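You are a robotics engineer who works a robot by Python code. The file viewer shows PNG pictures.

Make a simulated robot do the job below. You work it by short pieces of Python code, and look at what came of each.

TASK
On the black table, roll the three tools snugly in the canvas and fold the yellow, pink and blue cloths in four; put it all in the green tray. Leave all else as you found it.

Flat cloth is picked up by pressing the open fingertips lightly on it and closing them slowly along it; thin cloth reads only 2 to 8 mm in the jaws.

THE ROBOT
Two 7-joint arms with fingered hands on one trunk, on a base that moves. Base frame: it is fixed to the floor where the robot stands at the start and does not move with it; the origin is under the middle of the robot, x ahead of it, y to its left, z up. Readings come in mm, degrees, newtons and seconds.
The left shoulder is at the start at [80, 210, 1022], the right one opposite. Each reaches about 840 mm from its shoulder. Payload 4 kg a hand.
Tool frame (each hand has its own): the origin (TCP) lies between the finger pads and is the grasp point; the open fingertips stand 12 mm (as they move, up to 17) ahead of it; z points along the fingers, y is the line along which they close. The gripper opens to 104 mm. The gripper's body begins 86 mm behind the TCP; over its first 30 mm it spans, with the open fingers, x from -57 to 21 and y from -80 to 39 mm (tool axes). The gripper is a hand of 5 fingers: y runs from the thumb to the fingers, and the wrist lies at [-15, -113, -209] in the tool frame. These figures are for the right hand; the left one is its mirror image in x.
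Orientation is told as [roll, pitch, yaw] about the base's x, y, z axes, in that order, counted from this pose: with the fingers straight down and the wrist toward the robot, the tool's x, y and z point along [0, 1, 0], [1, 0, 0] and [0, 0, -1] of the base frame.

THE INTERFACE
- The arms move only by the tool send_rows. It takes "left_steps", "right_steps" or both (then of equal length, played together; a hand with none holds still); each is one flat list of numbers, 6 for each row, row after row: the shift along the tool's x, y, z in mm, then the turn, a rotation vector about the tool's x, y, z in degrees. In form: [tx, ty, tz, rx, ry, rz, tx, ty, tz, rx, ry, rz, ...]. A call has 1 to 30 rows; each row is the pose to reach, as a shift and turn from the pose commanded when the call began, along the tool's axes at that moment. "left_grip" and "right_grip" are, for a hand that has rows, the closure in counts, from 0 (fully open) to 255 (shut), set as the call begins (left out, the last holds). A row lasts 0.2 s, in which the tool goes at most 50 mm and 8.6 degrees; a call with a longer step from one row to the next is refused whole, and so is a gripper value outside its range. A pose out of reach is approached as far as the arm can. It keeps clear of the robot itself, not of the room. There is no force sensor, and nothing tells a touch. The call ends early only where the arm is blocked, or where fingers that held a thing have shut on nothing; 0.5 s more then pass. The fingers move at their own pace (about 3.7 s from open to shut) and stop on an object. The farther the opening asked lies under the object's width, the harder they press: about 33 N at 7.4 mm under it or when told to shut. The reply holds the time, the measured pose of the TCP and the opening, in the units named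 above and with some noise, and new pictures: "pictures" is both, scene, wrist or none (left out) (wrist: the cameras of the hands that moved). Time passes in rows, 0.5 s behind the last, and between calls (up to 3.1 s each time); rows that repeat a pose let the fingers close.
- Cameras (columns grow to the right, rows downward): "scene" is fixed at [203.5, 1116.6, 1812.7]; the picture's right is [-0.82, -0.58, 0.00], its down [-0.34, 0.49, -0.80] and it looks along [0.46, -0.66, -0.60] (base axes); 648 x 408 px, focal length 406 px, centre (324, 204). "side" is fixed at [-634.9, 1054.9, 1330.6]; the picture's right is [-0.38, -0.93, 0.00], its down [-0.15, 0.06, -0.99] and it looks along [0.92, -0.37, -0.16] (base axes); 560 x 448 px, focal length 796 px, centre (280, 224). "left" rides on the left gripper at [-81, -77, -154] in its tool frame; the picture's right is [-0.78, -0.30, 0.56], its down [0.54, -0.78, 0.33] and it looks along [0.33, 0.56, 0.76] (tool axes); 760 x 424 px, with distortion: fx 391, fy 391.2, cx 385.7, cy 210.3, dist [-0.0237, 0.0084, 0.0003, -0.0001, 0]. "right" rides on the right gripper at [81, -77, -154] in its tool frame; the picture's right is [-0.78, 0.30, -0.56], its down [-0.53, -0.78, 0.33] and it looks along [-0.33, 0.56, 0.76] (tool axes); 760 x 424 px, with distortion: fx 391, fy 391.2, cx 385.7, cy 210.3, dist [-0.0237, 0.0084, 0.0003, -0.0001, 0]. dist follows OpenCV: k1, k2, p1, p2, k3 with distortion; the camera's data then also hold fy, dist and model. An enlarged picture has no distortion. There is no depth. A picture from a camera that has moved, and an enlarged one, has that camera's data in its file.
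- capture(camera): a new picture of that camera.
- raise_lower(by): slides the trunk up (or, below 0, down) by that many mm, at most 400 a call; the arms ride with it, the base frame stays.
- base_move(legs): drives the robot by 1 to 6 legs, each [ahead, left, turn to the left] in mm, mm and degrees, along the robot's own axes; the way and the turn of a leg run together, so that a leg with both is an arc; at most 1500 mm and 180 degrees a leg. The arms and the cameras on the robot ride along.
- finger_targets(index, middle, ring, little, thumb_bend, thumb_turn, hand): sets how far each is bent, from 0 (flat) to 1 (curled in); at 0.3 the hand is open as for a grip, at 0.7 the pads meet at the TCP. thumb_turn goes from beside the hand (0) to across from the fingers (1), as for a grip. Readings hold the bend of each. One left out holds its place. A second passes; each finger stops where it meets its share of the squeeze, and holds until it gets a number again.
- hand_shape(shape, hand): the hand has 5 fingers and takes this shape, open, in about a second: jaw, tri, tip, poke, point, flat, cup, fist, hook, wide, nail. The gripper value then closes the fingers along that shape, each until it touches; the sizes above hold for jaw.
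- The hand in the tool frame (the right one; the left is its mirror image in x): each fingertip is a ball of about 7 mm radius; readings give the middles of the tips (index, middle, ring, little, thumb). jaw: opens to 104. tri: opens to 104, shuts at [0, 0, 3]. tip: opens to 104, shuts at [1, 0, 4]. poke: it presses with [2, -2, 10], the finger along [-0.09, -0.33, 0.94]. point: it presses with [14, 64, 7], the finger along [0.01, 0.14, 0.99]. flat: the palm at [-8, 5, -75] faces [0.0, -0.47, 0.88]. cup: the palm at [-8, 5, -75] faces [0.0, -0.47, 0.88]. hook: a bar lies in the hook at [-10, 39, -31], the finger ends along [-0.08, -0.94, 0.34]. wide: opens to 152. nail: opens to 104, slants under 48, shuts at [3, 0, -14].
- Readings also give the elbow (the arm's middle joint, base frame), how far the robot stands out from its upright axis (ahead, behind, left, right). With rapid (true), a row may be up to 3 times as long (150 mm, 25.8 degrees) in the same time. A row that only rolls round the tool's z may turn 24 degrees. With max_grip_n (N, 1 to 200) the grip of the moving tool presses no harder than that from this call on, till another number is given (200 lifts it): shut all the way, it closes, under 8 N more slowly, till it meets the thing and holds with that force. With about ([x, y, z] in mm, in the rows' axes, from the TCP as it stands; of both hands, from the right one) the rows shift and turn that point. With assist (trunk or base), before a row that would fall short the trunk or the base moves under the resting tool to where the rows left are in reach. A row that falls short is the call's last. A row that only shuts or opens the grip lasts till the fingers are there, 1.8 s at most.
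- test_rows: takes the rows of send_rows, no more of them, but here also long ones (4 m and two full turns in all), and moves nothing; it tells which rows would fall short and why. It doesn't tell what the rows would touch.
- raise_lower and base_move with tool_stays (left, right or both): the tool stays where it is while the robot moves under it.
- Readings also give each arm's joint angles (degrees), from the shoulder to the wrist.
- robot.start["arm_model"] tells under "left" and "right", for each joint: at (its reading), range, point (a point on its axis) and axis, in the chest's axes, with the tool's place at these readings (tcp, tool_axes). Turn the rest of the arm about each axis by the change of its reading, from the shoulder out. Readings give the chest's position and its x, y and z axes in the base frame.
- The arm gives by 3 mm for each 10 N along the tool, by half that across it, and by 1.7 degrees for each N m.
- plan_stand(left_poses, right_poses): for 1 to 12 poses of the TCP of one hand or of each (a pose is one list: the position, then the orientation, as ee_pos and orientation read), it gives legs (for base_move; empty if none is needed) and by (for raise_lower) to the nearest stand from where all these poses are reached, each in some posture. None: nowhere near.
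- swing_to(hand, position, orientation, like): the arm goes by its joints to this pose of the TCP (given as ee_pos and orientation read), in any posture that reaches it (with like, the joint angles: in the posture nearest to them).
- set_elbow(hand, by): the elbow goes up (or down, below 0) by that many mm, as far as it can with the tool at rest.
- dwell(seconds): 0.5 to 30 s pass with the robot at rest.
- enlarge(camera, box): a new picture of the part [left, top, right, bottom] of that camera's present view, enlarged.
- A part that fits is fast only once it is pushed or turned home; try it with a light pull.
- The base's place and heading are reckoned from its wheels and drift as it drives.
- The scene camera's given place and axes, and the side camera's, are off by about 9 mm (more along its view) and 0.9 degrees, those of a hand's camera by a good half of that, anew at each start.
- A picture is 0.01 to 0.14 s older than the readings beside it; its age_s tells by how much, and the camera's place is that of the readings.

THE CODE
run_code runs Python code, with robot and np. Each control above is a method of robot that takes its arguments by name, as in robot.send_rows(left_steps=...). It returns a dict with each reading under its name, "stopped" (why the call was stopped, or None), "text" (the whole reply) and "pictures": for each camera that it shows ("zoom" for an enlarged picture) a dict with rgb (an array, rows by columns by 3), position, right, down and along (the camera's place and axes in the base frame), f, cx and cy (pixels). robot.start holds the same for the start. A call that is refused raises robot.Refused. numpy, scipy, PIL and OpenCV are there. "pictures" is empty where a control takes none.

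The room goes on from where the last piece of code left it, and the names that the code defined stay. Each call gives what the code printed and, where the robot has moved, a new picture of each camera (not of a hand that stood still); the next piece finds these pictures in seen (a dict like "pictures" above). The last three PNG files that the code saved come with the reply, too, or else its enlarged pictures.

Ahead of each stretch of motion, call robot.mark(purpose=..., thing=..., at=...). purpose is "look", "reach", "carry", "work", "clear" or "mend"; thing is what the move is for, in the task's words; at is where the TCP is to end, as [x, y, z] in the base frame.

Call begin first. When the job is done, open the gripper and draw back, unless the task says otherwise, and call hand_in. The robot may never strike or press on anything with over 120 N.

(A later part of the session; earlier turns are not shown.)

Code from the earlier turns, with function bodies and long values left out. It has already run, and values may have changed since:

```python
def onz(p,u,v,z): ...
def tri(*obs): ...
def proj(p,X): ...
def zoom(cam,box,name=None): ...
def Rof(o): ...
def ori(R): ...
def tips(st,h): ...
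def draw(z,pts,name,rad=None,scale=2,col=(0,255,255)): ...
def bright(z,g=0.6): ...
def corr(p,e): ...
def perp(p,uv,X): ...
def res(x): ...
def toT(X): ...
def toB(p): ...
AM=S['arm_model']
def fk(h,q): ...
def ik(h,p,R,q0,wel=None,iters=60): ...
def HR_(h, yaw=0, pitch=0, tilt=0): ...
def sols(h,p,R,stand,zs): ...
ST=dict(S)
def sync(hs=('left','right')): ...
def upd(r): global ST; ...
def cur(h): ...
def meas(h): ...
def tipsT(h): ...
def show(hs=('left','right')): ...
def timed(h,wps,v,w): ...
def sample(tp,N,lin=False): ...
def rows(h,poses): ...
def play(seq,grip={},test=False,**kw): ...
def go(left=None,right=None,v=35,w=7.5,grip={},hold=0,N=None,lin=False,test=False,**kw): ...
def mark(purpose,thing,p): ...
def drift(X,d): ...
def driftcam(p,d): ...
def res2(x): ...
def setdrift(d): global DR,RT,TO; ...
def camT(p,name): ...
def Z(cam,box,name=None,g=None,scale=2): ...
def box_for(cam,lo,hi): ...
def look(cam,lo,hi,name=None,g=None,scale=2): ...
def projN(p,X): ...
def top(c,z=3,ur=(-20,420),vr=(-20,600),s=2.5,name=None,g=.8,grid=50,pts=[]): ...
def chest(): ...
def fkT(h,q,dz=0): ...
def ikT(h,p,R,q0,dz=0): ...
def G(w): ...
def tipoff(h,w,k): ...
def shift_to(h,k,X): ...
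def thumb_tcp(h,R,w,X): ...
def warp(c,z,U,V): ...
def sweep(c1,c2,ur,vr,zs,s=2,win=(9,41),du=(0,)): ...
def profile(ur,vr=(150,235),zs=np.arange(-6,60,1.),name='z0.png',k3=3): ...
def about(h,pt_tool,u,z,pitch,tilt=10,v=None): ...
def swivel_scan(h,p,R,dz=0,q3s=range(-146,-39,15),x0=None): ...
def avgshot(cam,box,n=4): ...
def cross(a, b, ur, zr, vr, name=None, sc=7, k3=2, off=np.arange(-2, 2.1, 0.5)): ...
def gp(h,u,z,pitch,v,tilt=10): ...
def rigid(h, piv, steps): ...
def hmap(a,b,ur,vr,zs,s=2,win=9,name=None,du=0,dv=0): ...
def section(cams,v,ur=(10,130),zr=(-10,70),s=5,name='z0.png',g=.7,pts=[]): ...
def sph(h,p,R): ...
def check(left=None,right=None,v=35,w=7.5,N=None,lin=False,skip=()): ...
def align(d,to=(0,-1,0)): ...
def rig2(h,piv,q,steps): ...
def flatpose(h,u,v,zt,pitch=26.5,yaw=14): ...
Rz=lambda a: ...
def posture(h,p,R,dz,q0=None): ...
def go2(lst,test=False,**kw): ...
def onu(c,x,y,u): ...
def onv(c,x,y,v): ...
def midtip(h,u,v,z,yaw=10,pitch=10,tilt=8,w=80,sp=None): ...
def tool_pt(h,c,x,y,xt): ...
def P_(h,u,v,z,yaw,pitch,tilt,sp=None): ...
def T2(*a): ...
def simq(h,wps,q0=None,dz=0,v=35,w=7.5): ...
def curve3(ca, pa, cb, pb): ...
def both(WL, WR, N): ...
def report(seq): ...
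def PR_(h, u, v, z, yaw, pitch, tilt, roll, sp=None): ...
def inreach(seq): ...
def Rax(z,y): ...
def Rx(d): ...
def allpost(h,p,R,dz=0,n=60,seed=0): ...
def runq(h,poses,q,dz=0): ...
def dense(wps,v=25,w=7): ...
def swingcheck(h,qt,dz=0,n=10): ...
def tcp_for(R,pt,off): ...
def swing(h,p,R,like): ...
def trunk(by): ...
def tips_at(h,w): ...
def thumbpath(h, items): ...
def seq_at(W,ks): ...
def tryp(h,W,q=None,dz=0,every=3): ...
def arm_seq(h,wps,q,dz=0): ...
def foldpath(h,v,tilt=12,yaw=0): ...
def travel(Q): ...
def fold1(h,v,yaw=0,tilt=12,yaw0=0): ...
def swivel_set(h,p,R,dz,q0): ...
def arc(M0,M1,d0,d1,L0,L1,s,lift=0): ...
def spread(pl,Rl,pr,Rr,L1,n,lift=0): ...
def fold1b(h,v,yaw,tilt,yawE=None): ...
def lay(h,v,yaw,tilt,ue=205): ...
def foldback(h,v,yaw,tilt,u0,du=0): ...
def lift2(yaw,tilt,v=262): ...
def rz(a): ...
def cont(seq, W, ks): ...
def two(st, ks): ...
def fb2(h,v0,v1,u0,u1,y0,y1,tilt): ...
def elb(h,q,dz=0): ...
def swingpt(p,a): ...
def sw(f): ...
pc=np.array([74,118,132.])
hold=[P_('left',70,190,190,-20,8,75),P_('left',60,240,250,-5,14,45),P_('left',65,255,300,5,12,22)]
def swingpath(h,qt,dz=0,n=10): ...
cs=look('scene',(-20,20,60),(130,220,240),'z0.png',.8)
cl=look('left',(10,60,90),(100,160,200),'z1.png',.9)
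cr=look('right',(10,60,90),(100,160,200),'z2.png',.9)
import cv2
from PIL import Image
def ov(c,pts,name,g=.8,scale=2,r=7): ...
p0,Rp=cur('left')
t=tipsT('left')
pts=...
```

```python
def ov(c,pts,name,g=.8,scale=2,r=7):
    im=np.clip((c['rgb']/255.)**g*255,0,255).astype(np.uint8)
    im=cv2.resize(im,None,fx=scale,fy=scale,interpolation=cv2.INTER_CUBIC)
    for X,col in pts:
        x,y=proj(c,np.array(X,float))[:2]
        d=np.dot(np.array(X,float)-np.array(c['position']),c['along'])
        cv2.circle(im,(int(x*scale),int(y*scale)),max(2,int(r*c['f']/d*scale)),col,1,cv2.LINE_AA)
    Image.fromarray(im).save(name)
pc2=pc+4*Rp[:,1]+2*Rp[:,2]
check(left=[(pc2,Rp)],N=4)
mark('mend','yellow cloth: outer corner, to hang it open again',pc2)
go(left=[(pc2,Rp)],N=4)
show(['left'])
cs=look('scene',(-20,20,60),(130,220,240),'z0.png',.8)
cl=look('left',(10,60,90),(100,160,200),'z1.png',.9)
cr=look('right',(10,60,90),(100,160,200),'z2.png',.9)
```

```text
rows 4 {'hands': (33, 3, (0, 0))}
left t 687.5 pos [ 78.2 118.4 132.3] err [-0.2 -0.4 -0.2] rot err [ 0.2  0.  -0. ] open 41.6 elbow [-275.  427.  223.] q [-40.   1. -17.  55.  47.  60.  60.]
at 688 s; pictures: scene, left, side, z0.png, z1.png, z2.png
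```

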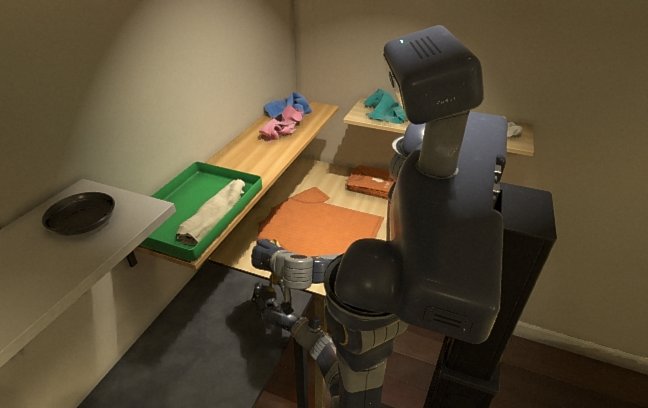

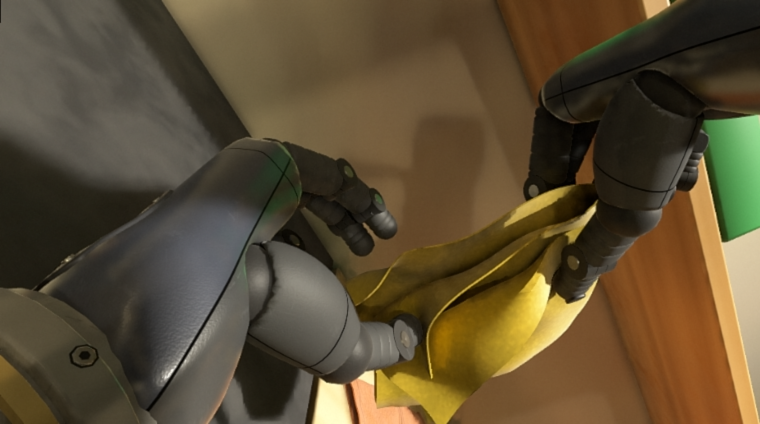

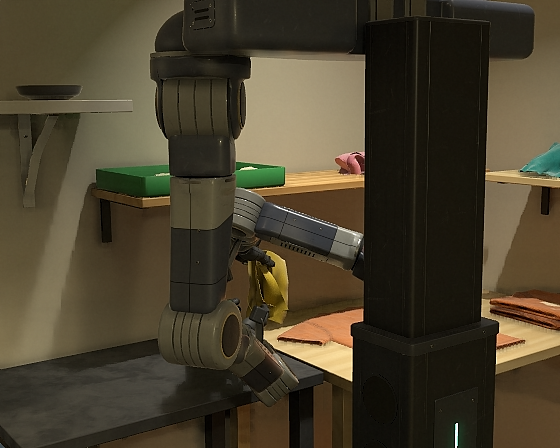

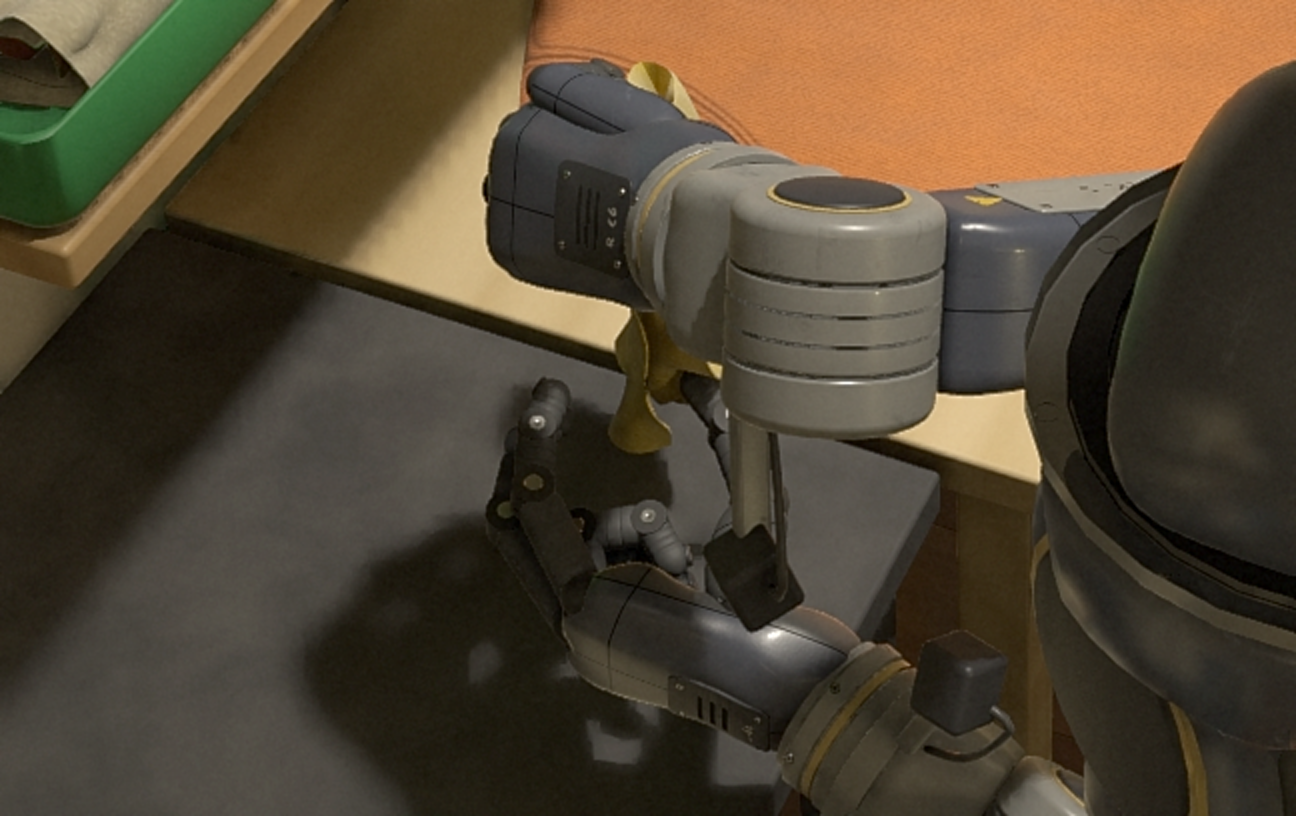

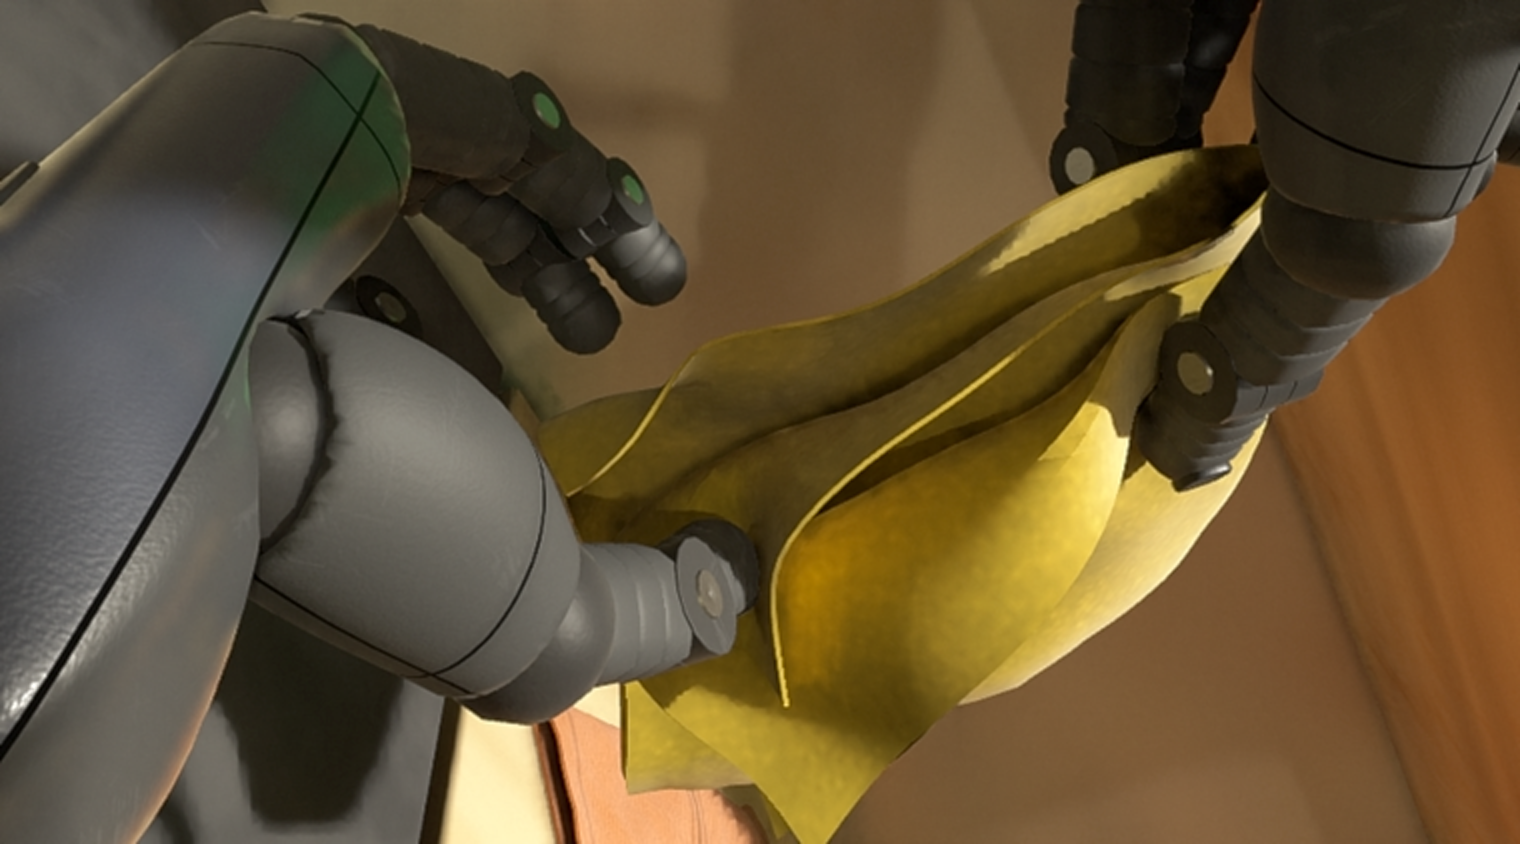

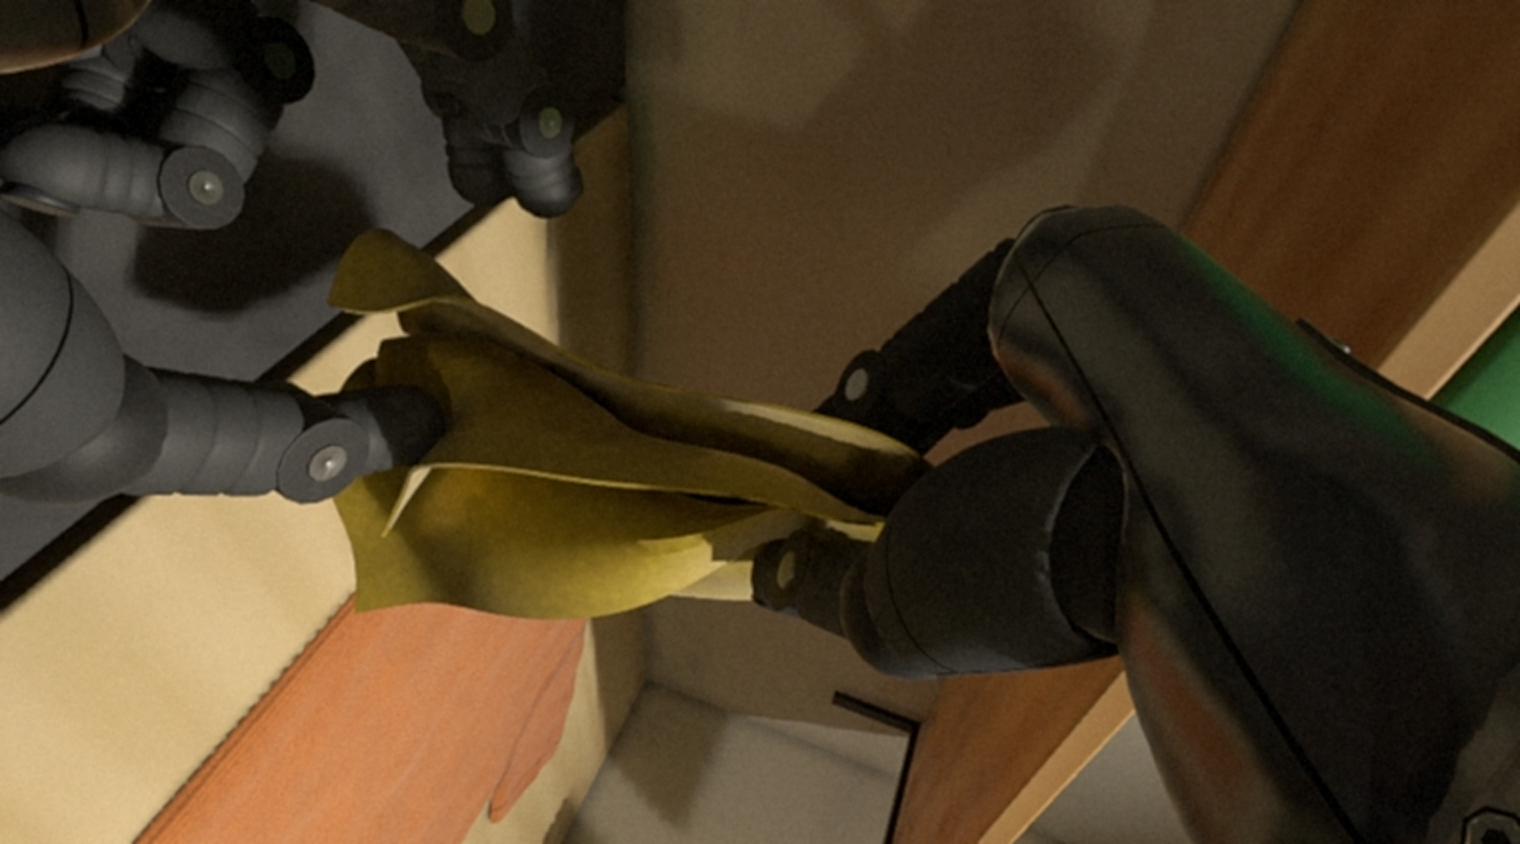

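```python
p,R=cur('left')
for a in [((cr,328,302),(cl,567,497)),((cr,328,302),(cs,672,440)),((cr,378,230),(cl,538,428))]:
    X,e=T2(*a);print(X,e,(R.T@(X-p)).round())
E=curve3(cl,[(600,475),(635,440),(665,390),(700,347),(760,330),(850,310)],cr,[(328,302),(360,312),(400,306),(440,297),(470,297),(520,325),(570,357),(620,378),(680,392),(760,403)])
for e in E: print(e,(R.T@(np.array(e[:3])-p)).round())
```

```text
[ 63.4 121.2 117.3] [0.1, 0.1] [ 12. -11. -14.]
[ 59.6 122.5 121.7] [2.5, 2.5] [  7. -13. -16.]
[ 84.5 123.7 112.1] [0.1, 0.1] [20.  8. -5.]
[62.3, 122.8, 124.4, 0.0] [  5. -11. -14.]
[65.3, 124.1, 131.5, 0.0] [ -2.  -7. -12.]
[55.7, 135.0, 142.1, 0.0] [-16.  -9. -23.]
[59.8, 136.8, 149.2, 0.0] [-22.  -4. -21.]
[62.5, 133.7, 158.0, 0.1] [-30.  -4. -15.]
[60.6, 131.2, 171.5, 0.1] [-43.  -7. -10.]
at 688 s; pictures: none, as the robot has not moved
```

```python
play({'left':[cur('left')]},{'left':255},max_grip_n=20)
show(['left'])
cs=look('scene',(-20,20,60),(130,220,240),'z0.png',.8)
cl=look('left',(10,60,90),(100,160,200),'z1.png',.9)
cr=look('right',(10,60,90),(100,160,200),'z2.png',.9)
```

```text
left t 690.8 pos [ 78.4 118.7 132.4] err [ 0.  -0.1 -0.1] rot err [ 0.1 -0.  -0. ] open 0.0 elbow [-275.  427.  223.] q [-40.   1. -17.  55.  47.  60.  61.]
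at 691 s; pictures: scene, left, side, z0.png, z1.png, z2.png
```

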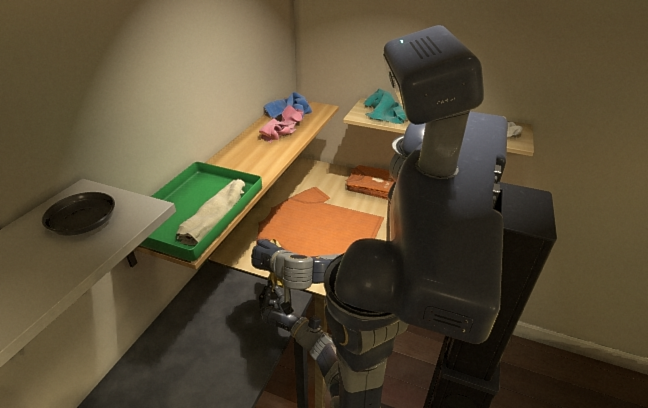

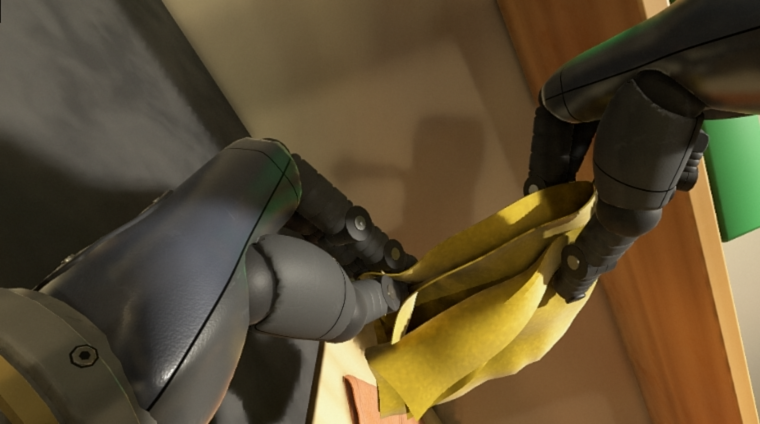

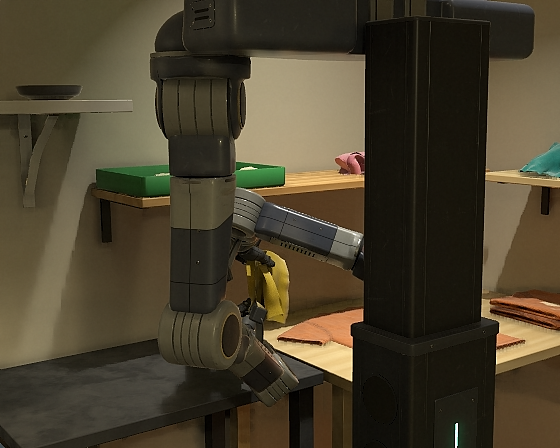

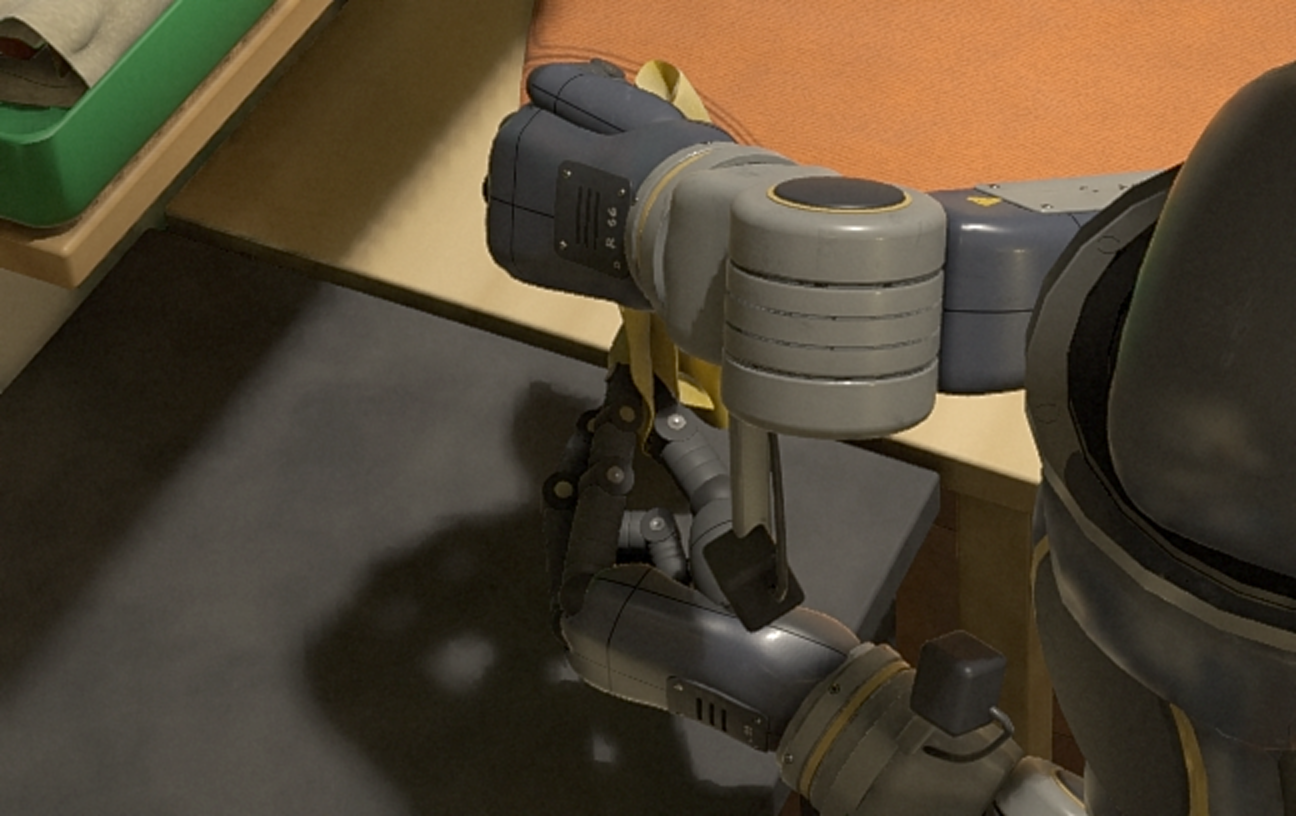

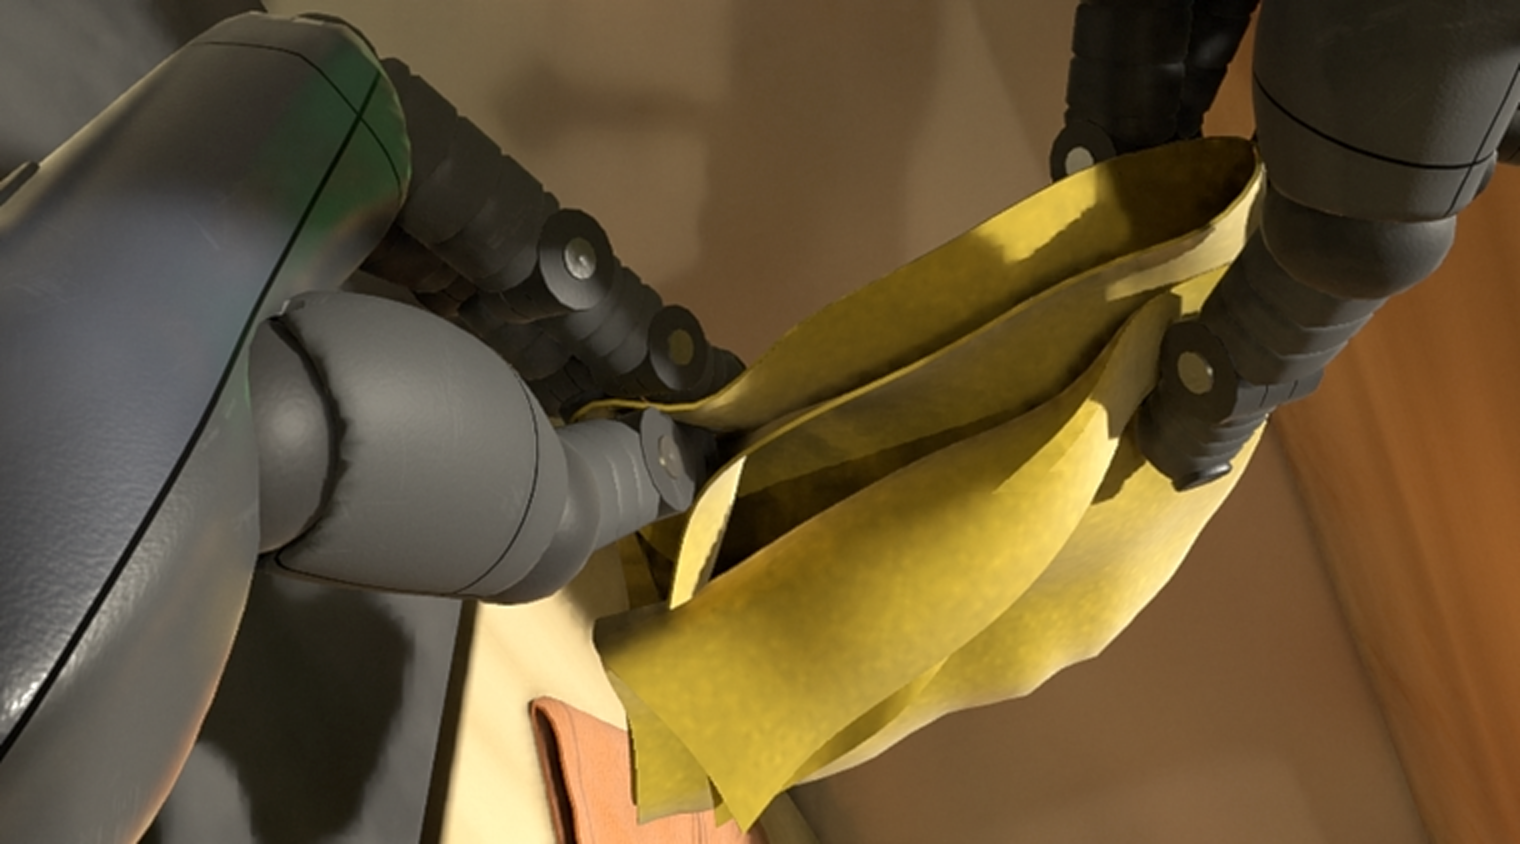

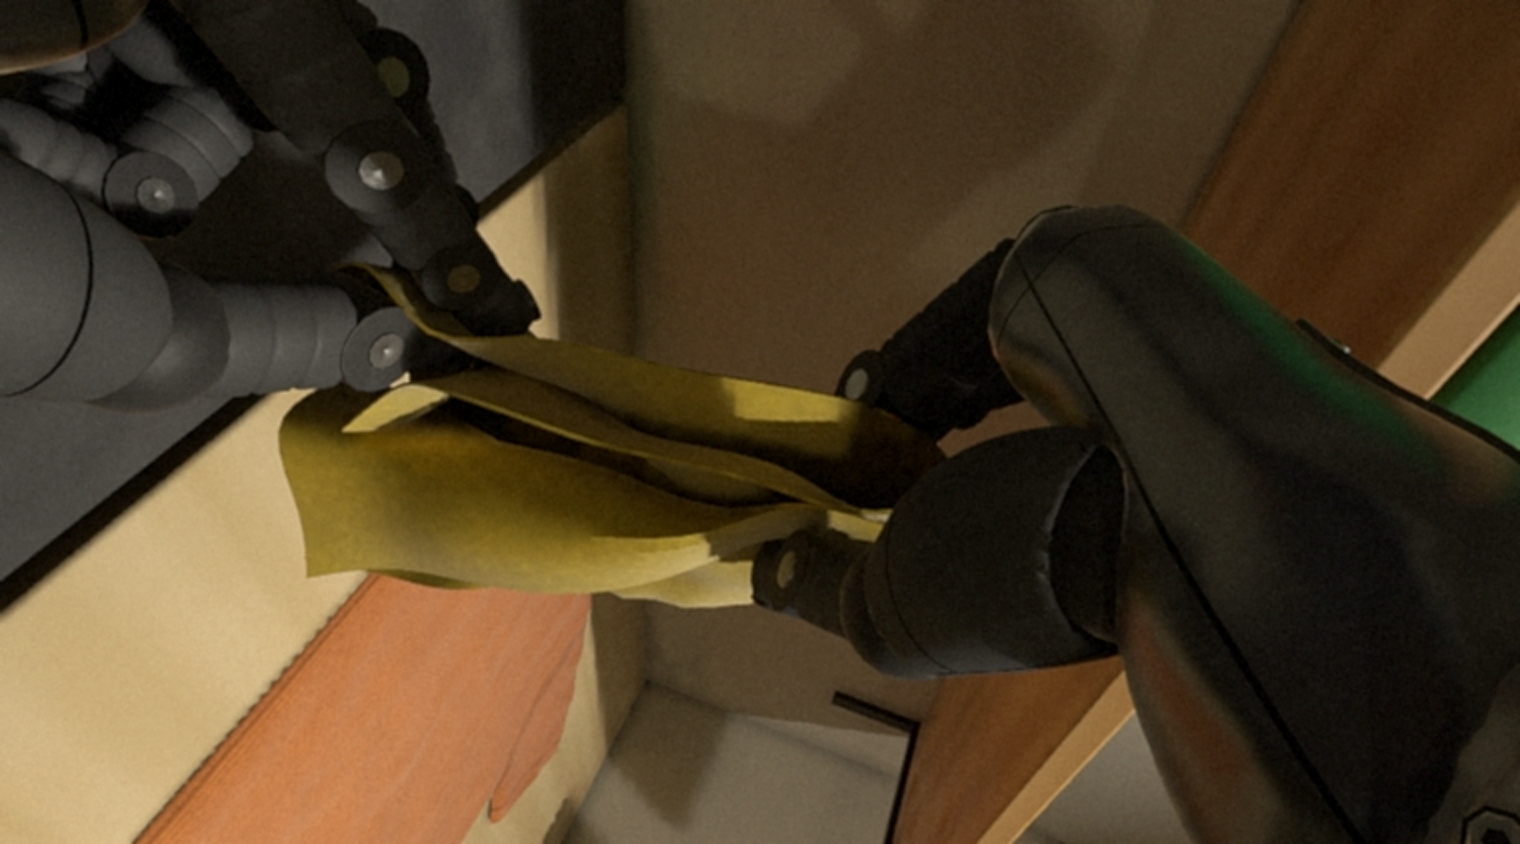

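```python
def qof(h): return np.array(ST[h]['joints'] if 'joints' in ST.get(h,{}) else [0]*7)
WR=[P_('right',72,55,250,12,2,-35),P_('right',50,35,245,8,8,0),P_('right',25,40,205,0,12,35),P_('right',15,50,175,-10,12,58)]
WL=[cur('left'),hold[0],hold[1],hold[2]]
seq=seq_at({'left':WL,'right':WR},[4,9,14,18]); report(seq); print(inreach(seq))
print(arm_seq('right',[cur('right')]+WR,[-41,9,-8,100,-63,-96,0],180)[:2])
print(arm_seq('left',[cur('left')]+hold,[-40,1,-17,55,47,60,61],180)[:2])
```

```text
rows 18 span 106 245 {'hands': (53, 0, (0, 0))}
True
((31, np.float64(0.0), 204, 28), array([-26., -21.,  33.,  66., 119., -49., -70.]))
((2, np.float64(31.1), 213, 50), array([-105.,  -42.,   50.,  110.,   -8.,  -40.,   79.]))
at 691 s; pictures: scene, side
```

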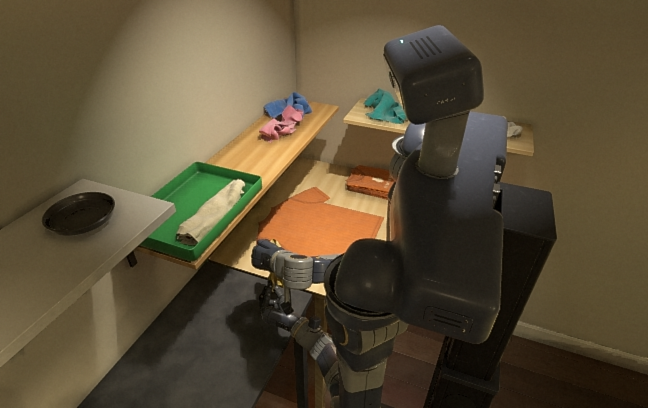

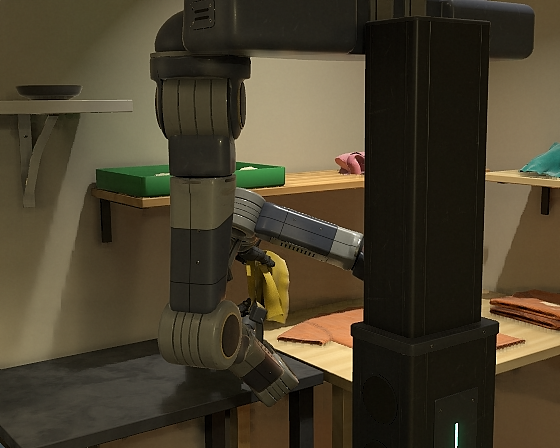

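```python
qL=lambda:np.array(ST['left_joint angles']);qR=lambda:np.array(ST['right_joint angles'])
print(fkT('left',qL(),0)[0],fkT('right',qR(),0)[0])
m=arm_seq('right',[cur('right')]+WR,qR(),0);print(m[:2]);print(np.array(m[2])[::3].round())
m=arm_seq('left',[cur('left')]+hold,qL(),0);print(m[:2]);print(np.array(m[2])[::3].round())
print(AM['left']['range'],AM['right']['range'])
```

```text
[ 77.1 117.8 132.9] [ 79.4  78.7 215.2]
((12, np.float64(0.0), 130, 10), array([  4., -29.,  22., 109.,  85., -58., -29.]))
[[-40.   9.  -6. 107. -58. -96.  -2.]
 [-34.   7.   1. 123. -38. -95.  -4.]
 [-24.   0.  10. 133. -12. -90.  -3.]
 [-14.  -9.  20. 134.  19. -80.  -3.]
 [ -5. -21.  25. 127.  50. -67. -11.]
 [  1. -28.  24. 114.  77. -59. -24.]]
((14, np.float64(0.0), 230, 14), array([-60.,   9.,  47., 132.,   7., -87.,  13.]))
[[-38.  -7. -11.  66.  39.  47.  58.]
 [-42. -20.   7.  94.  26.  14.  56.]
 [-53. -26.  25. 113.  22. -14.  51.]
 [-61. -22.  41. 127.  22. -45.  39.]
 [-60.   9.  47. 132.   7. -87.  13.]]
[[-107.0, 107.0], [-66.0, 124.0], [-147.0, 147.0], [2.0, 147.0], [-164.0, 164.0], [-115.0, 115.0], [-172.0, 172.0]] [[-107.0, 107.0], [-66.0, 124.0], [-147.0, 147.0], [2.0, 147.0], [-164.0, 164.0], [-115.0, 115.0], [-172.0, 172.0]]
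at 691 s; pictures: none, as the robot has not moved
```

```python
mark('clear','yellow cloth: let go of the spoiled pack',WR[-1][0])
play({'right':[cur('right')]},{'right':G(42)},max_grip_n=20)
mark('mend','yellow cloth: hang it open from one corner',hold[2][0]+[0,0,80])
seq=seq_at({'left':WL,'right':WR},[4,9,14,18])
play(seq)
trunk(80)
show()
cs=look('scene',(-60,100,0),(200,380,400),'z0.png',.8)
cl=look('left',(-20,150,20),(150,330,400),'z1.png',.9)
cr=look('right',(-20,150,20),(150,330,400),'z2.png',.9)
```

```text
left t 698.2 pos [ 65.1 254.7 379.4] err [ 0.1 -0.3 -0.6] rot err [ 0.2  0.1 -0.2] open 0.0 elbow [-267.  359.  308.] q [-72.  12.  60. 132.   5. -87.  10.]
right t 698.2 pos [ 16.2  49.9 254.3] err [ 1.2 -0.1 -0.7] rot err [ 0.  -0.  -0.2] open 43.0 elbow [-426.   -0.  351.] q [  0. -29.  24. 109.  87. -56. -29.]
at 699 s; pictures: scene, right, left, side, z0.png, z1.png, z2.png
```

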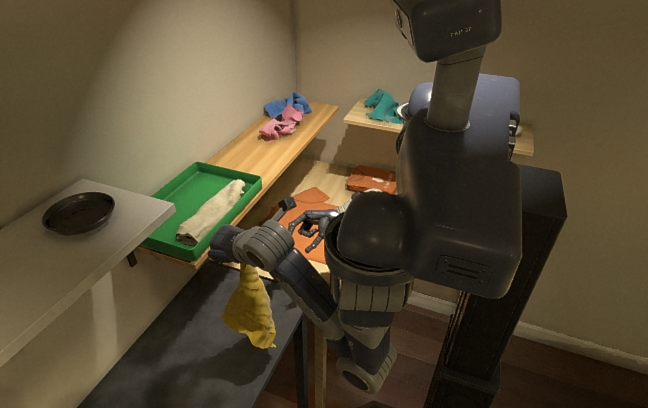

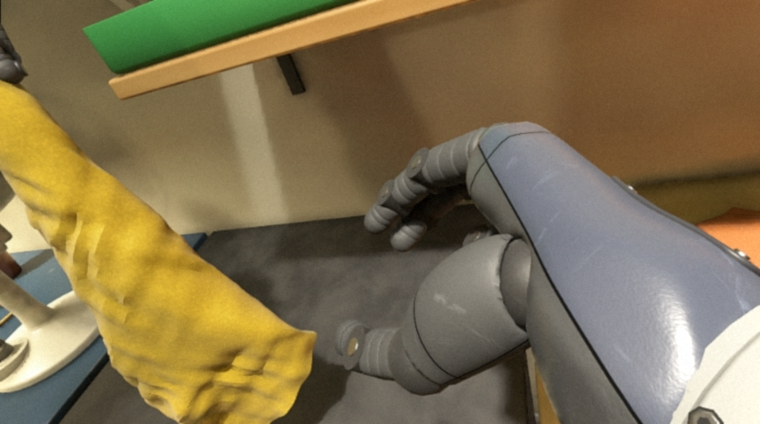

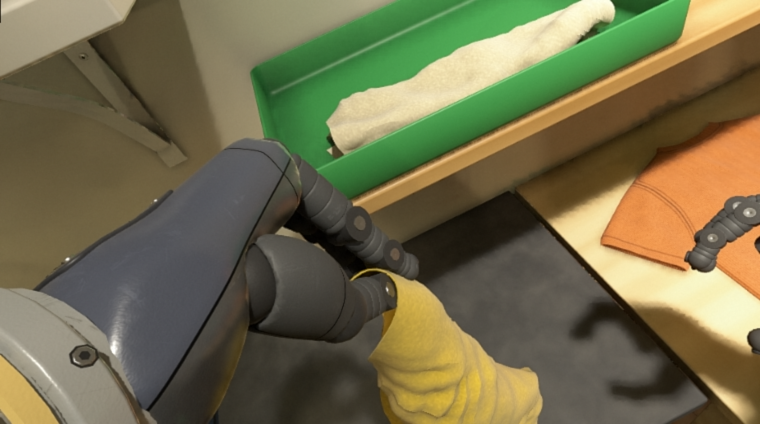

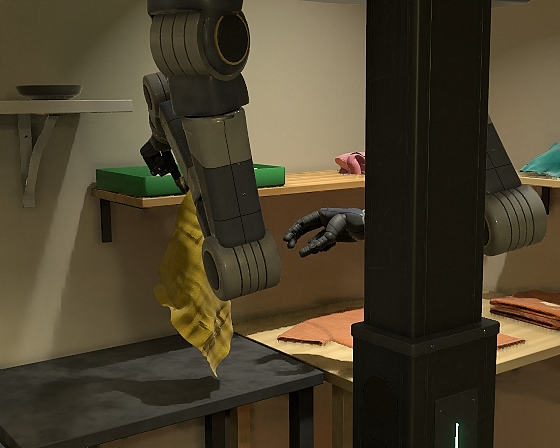

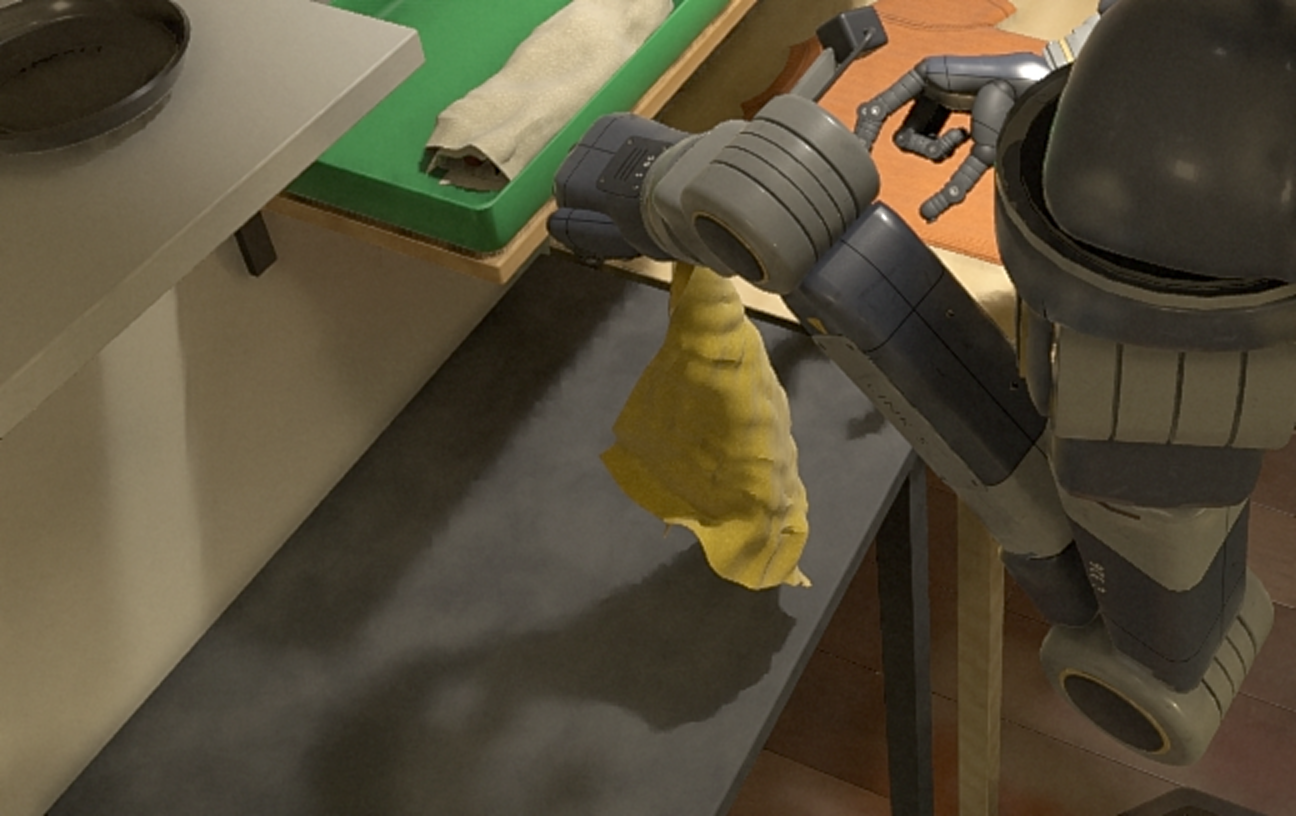

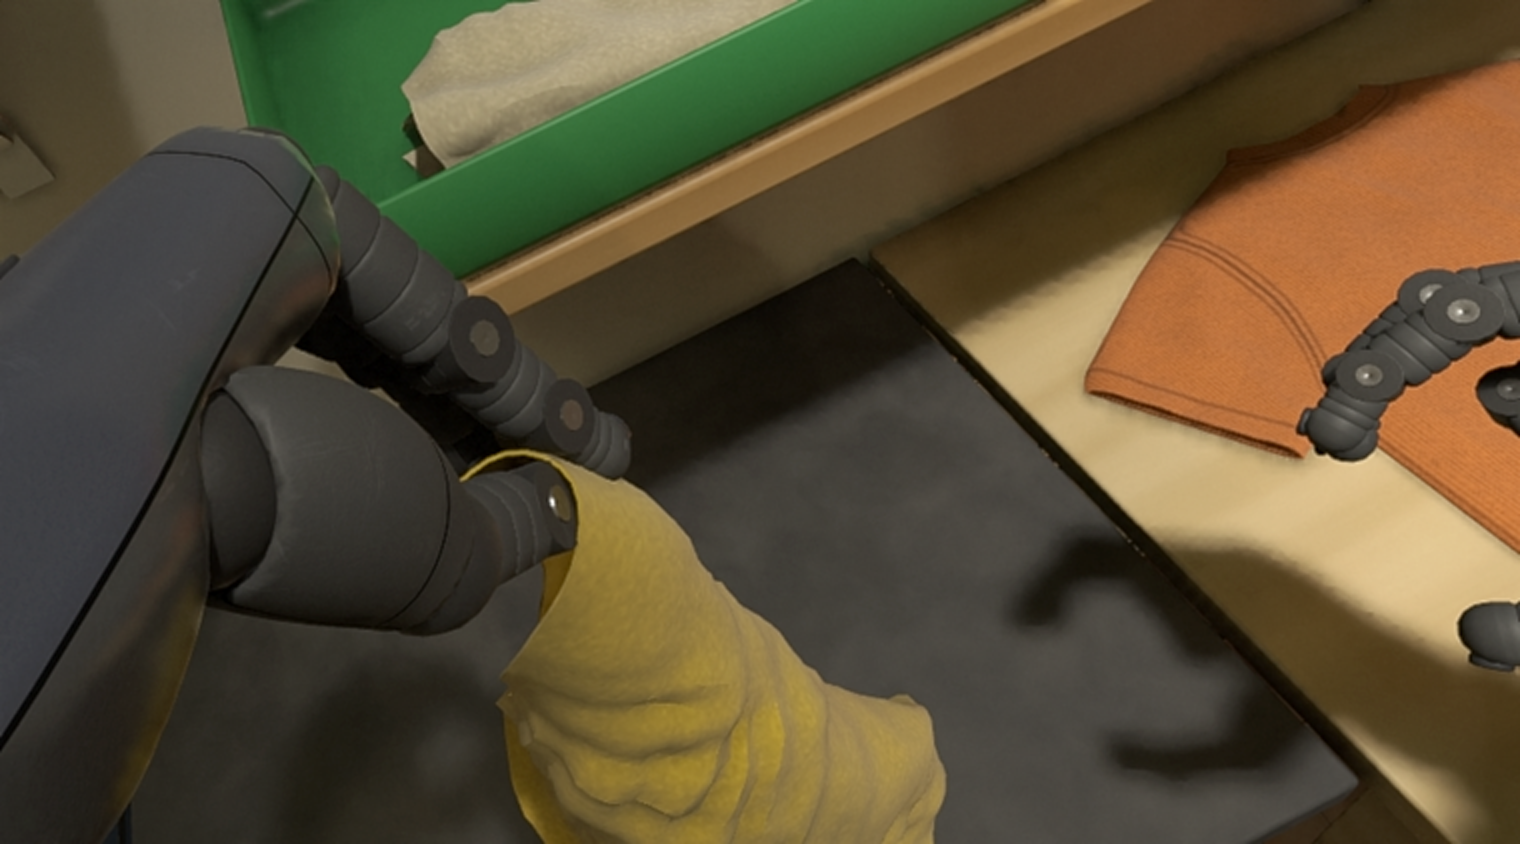

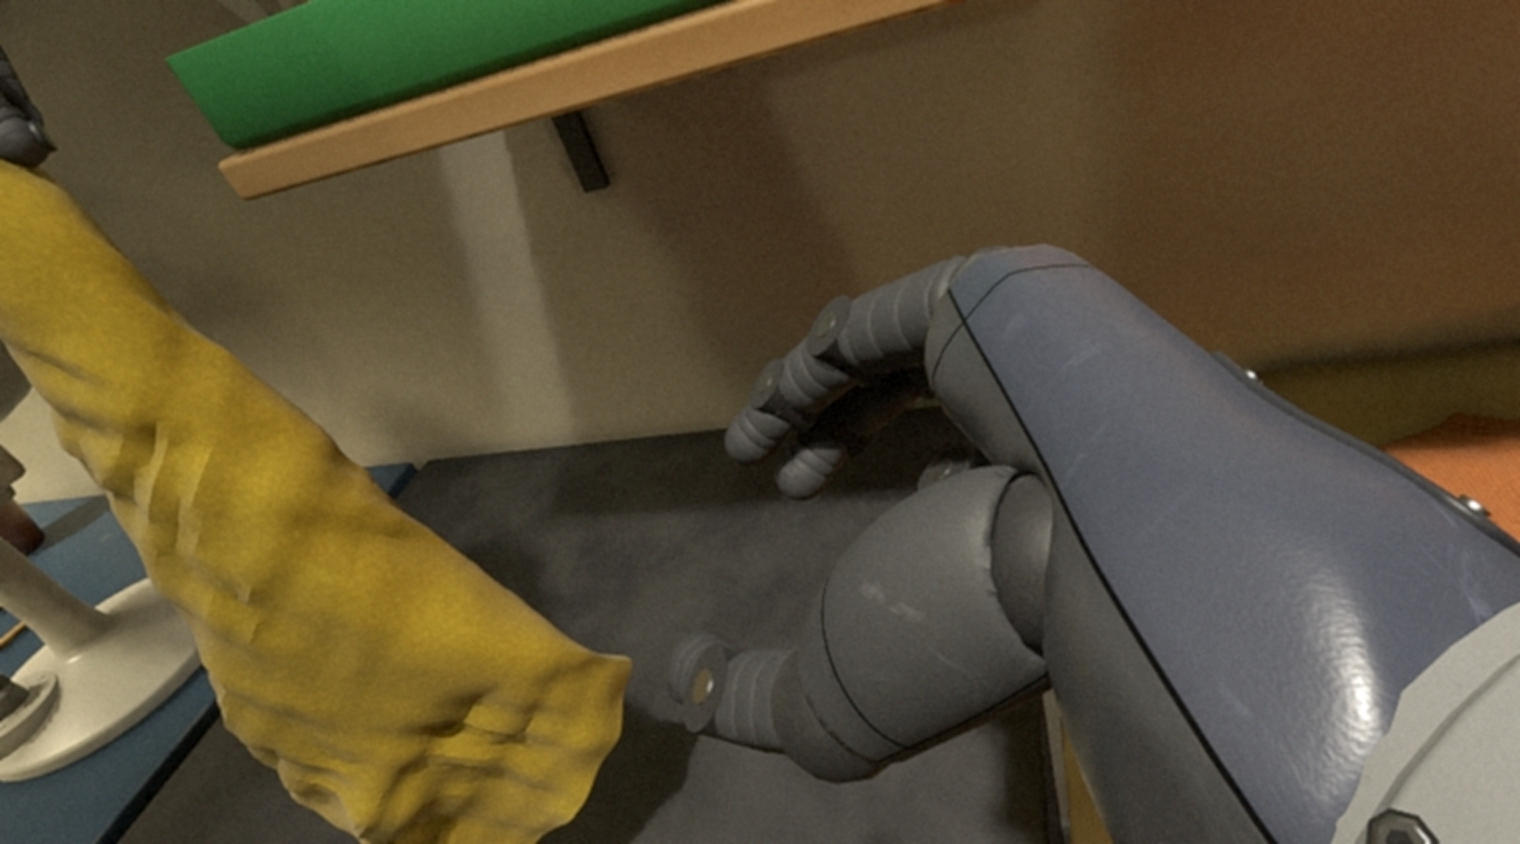

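```python
cs=look('scene',(-20,150,0),(150,350,380),'z0.png',.7)
cd=look('side',(-20,150,0),(150,350,380),'z1.png',.7)
cr=look('right',(-20,150,20),(150,330,400),'z2.png',.9)
cl=look('left',(-20,150,20),(150,330,400))
print(ST['t'])
```

```text
698.2
at 700 s; pictures: z0.png, z1.png, z2.png
```

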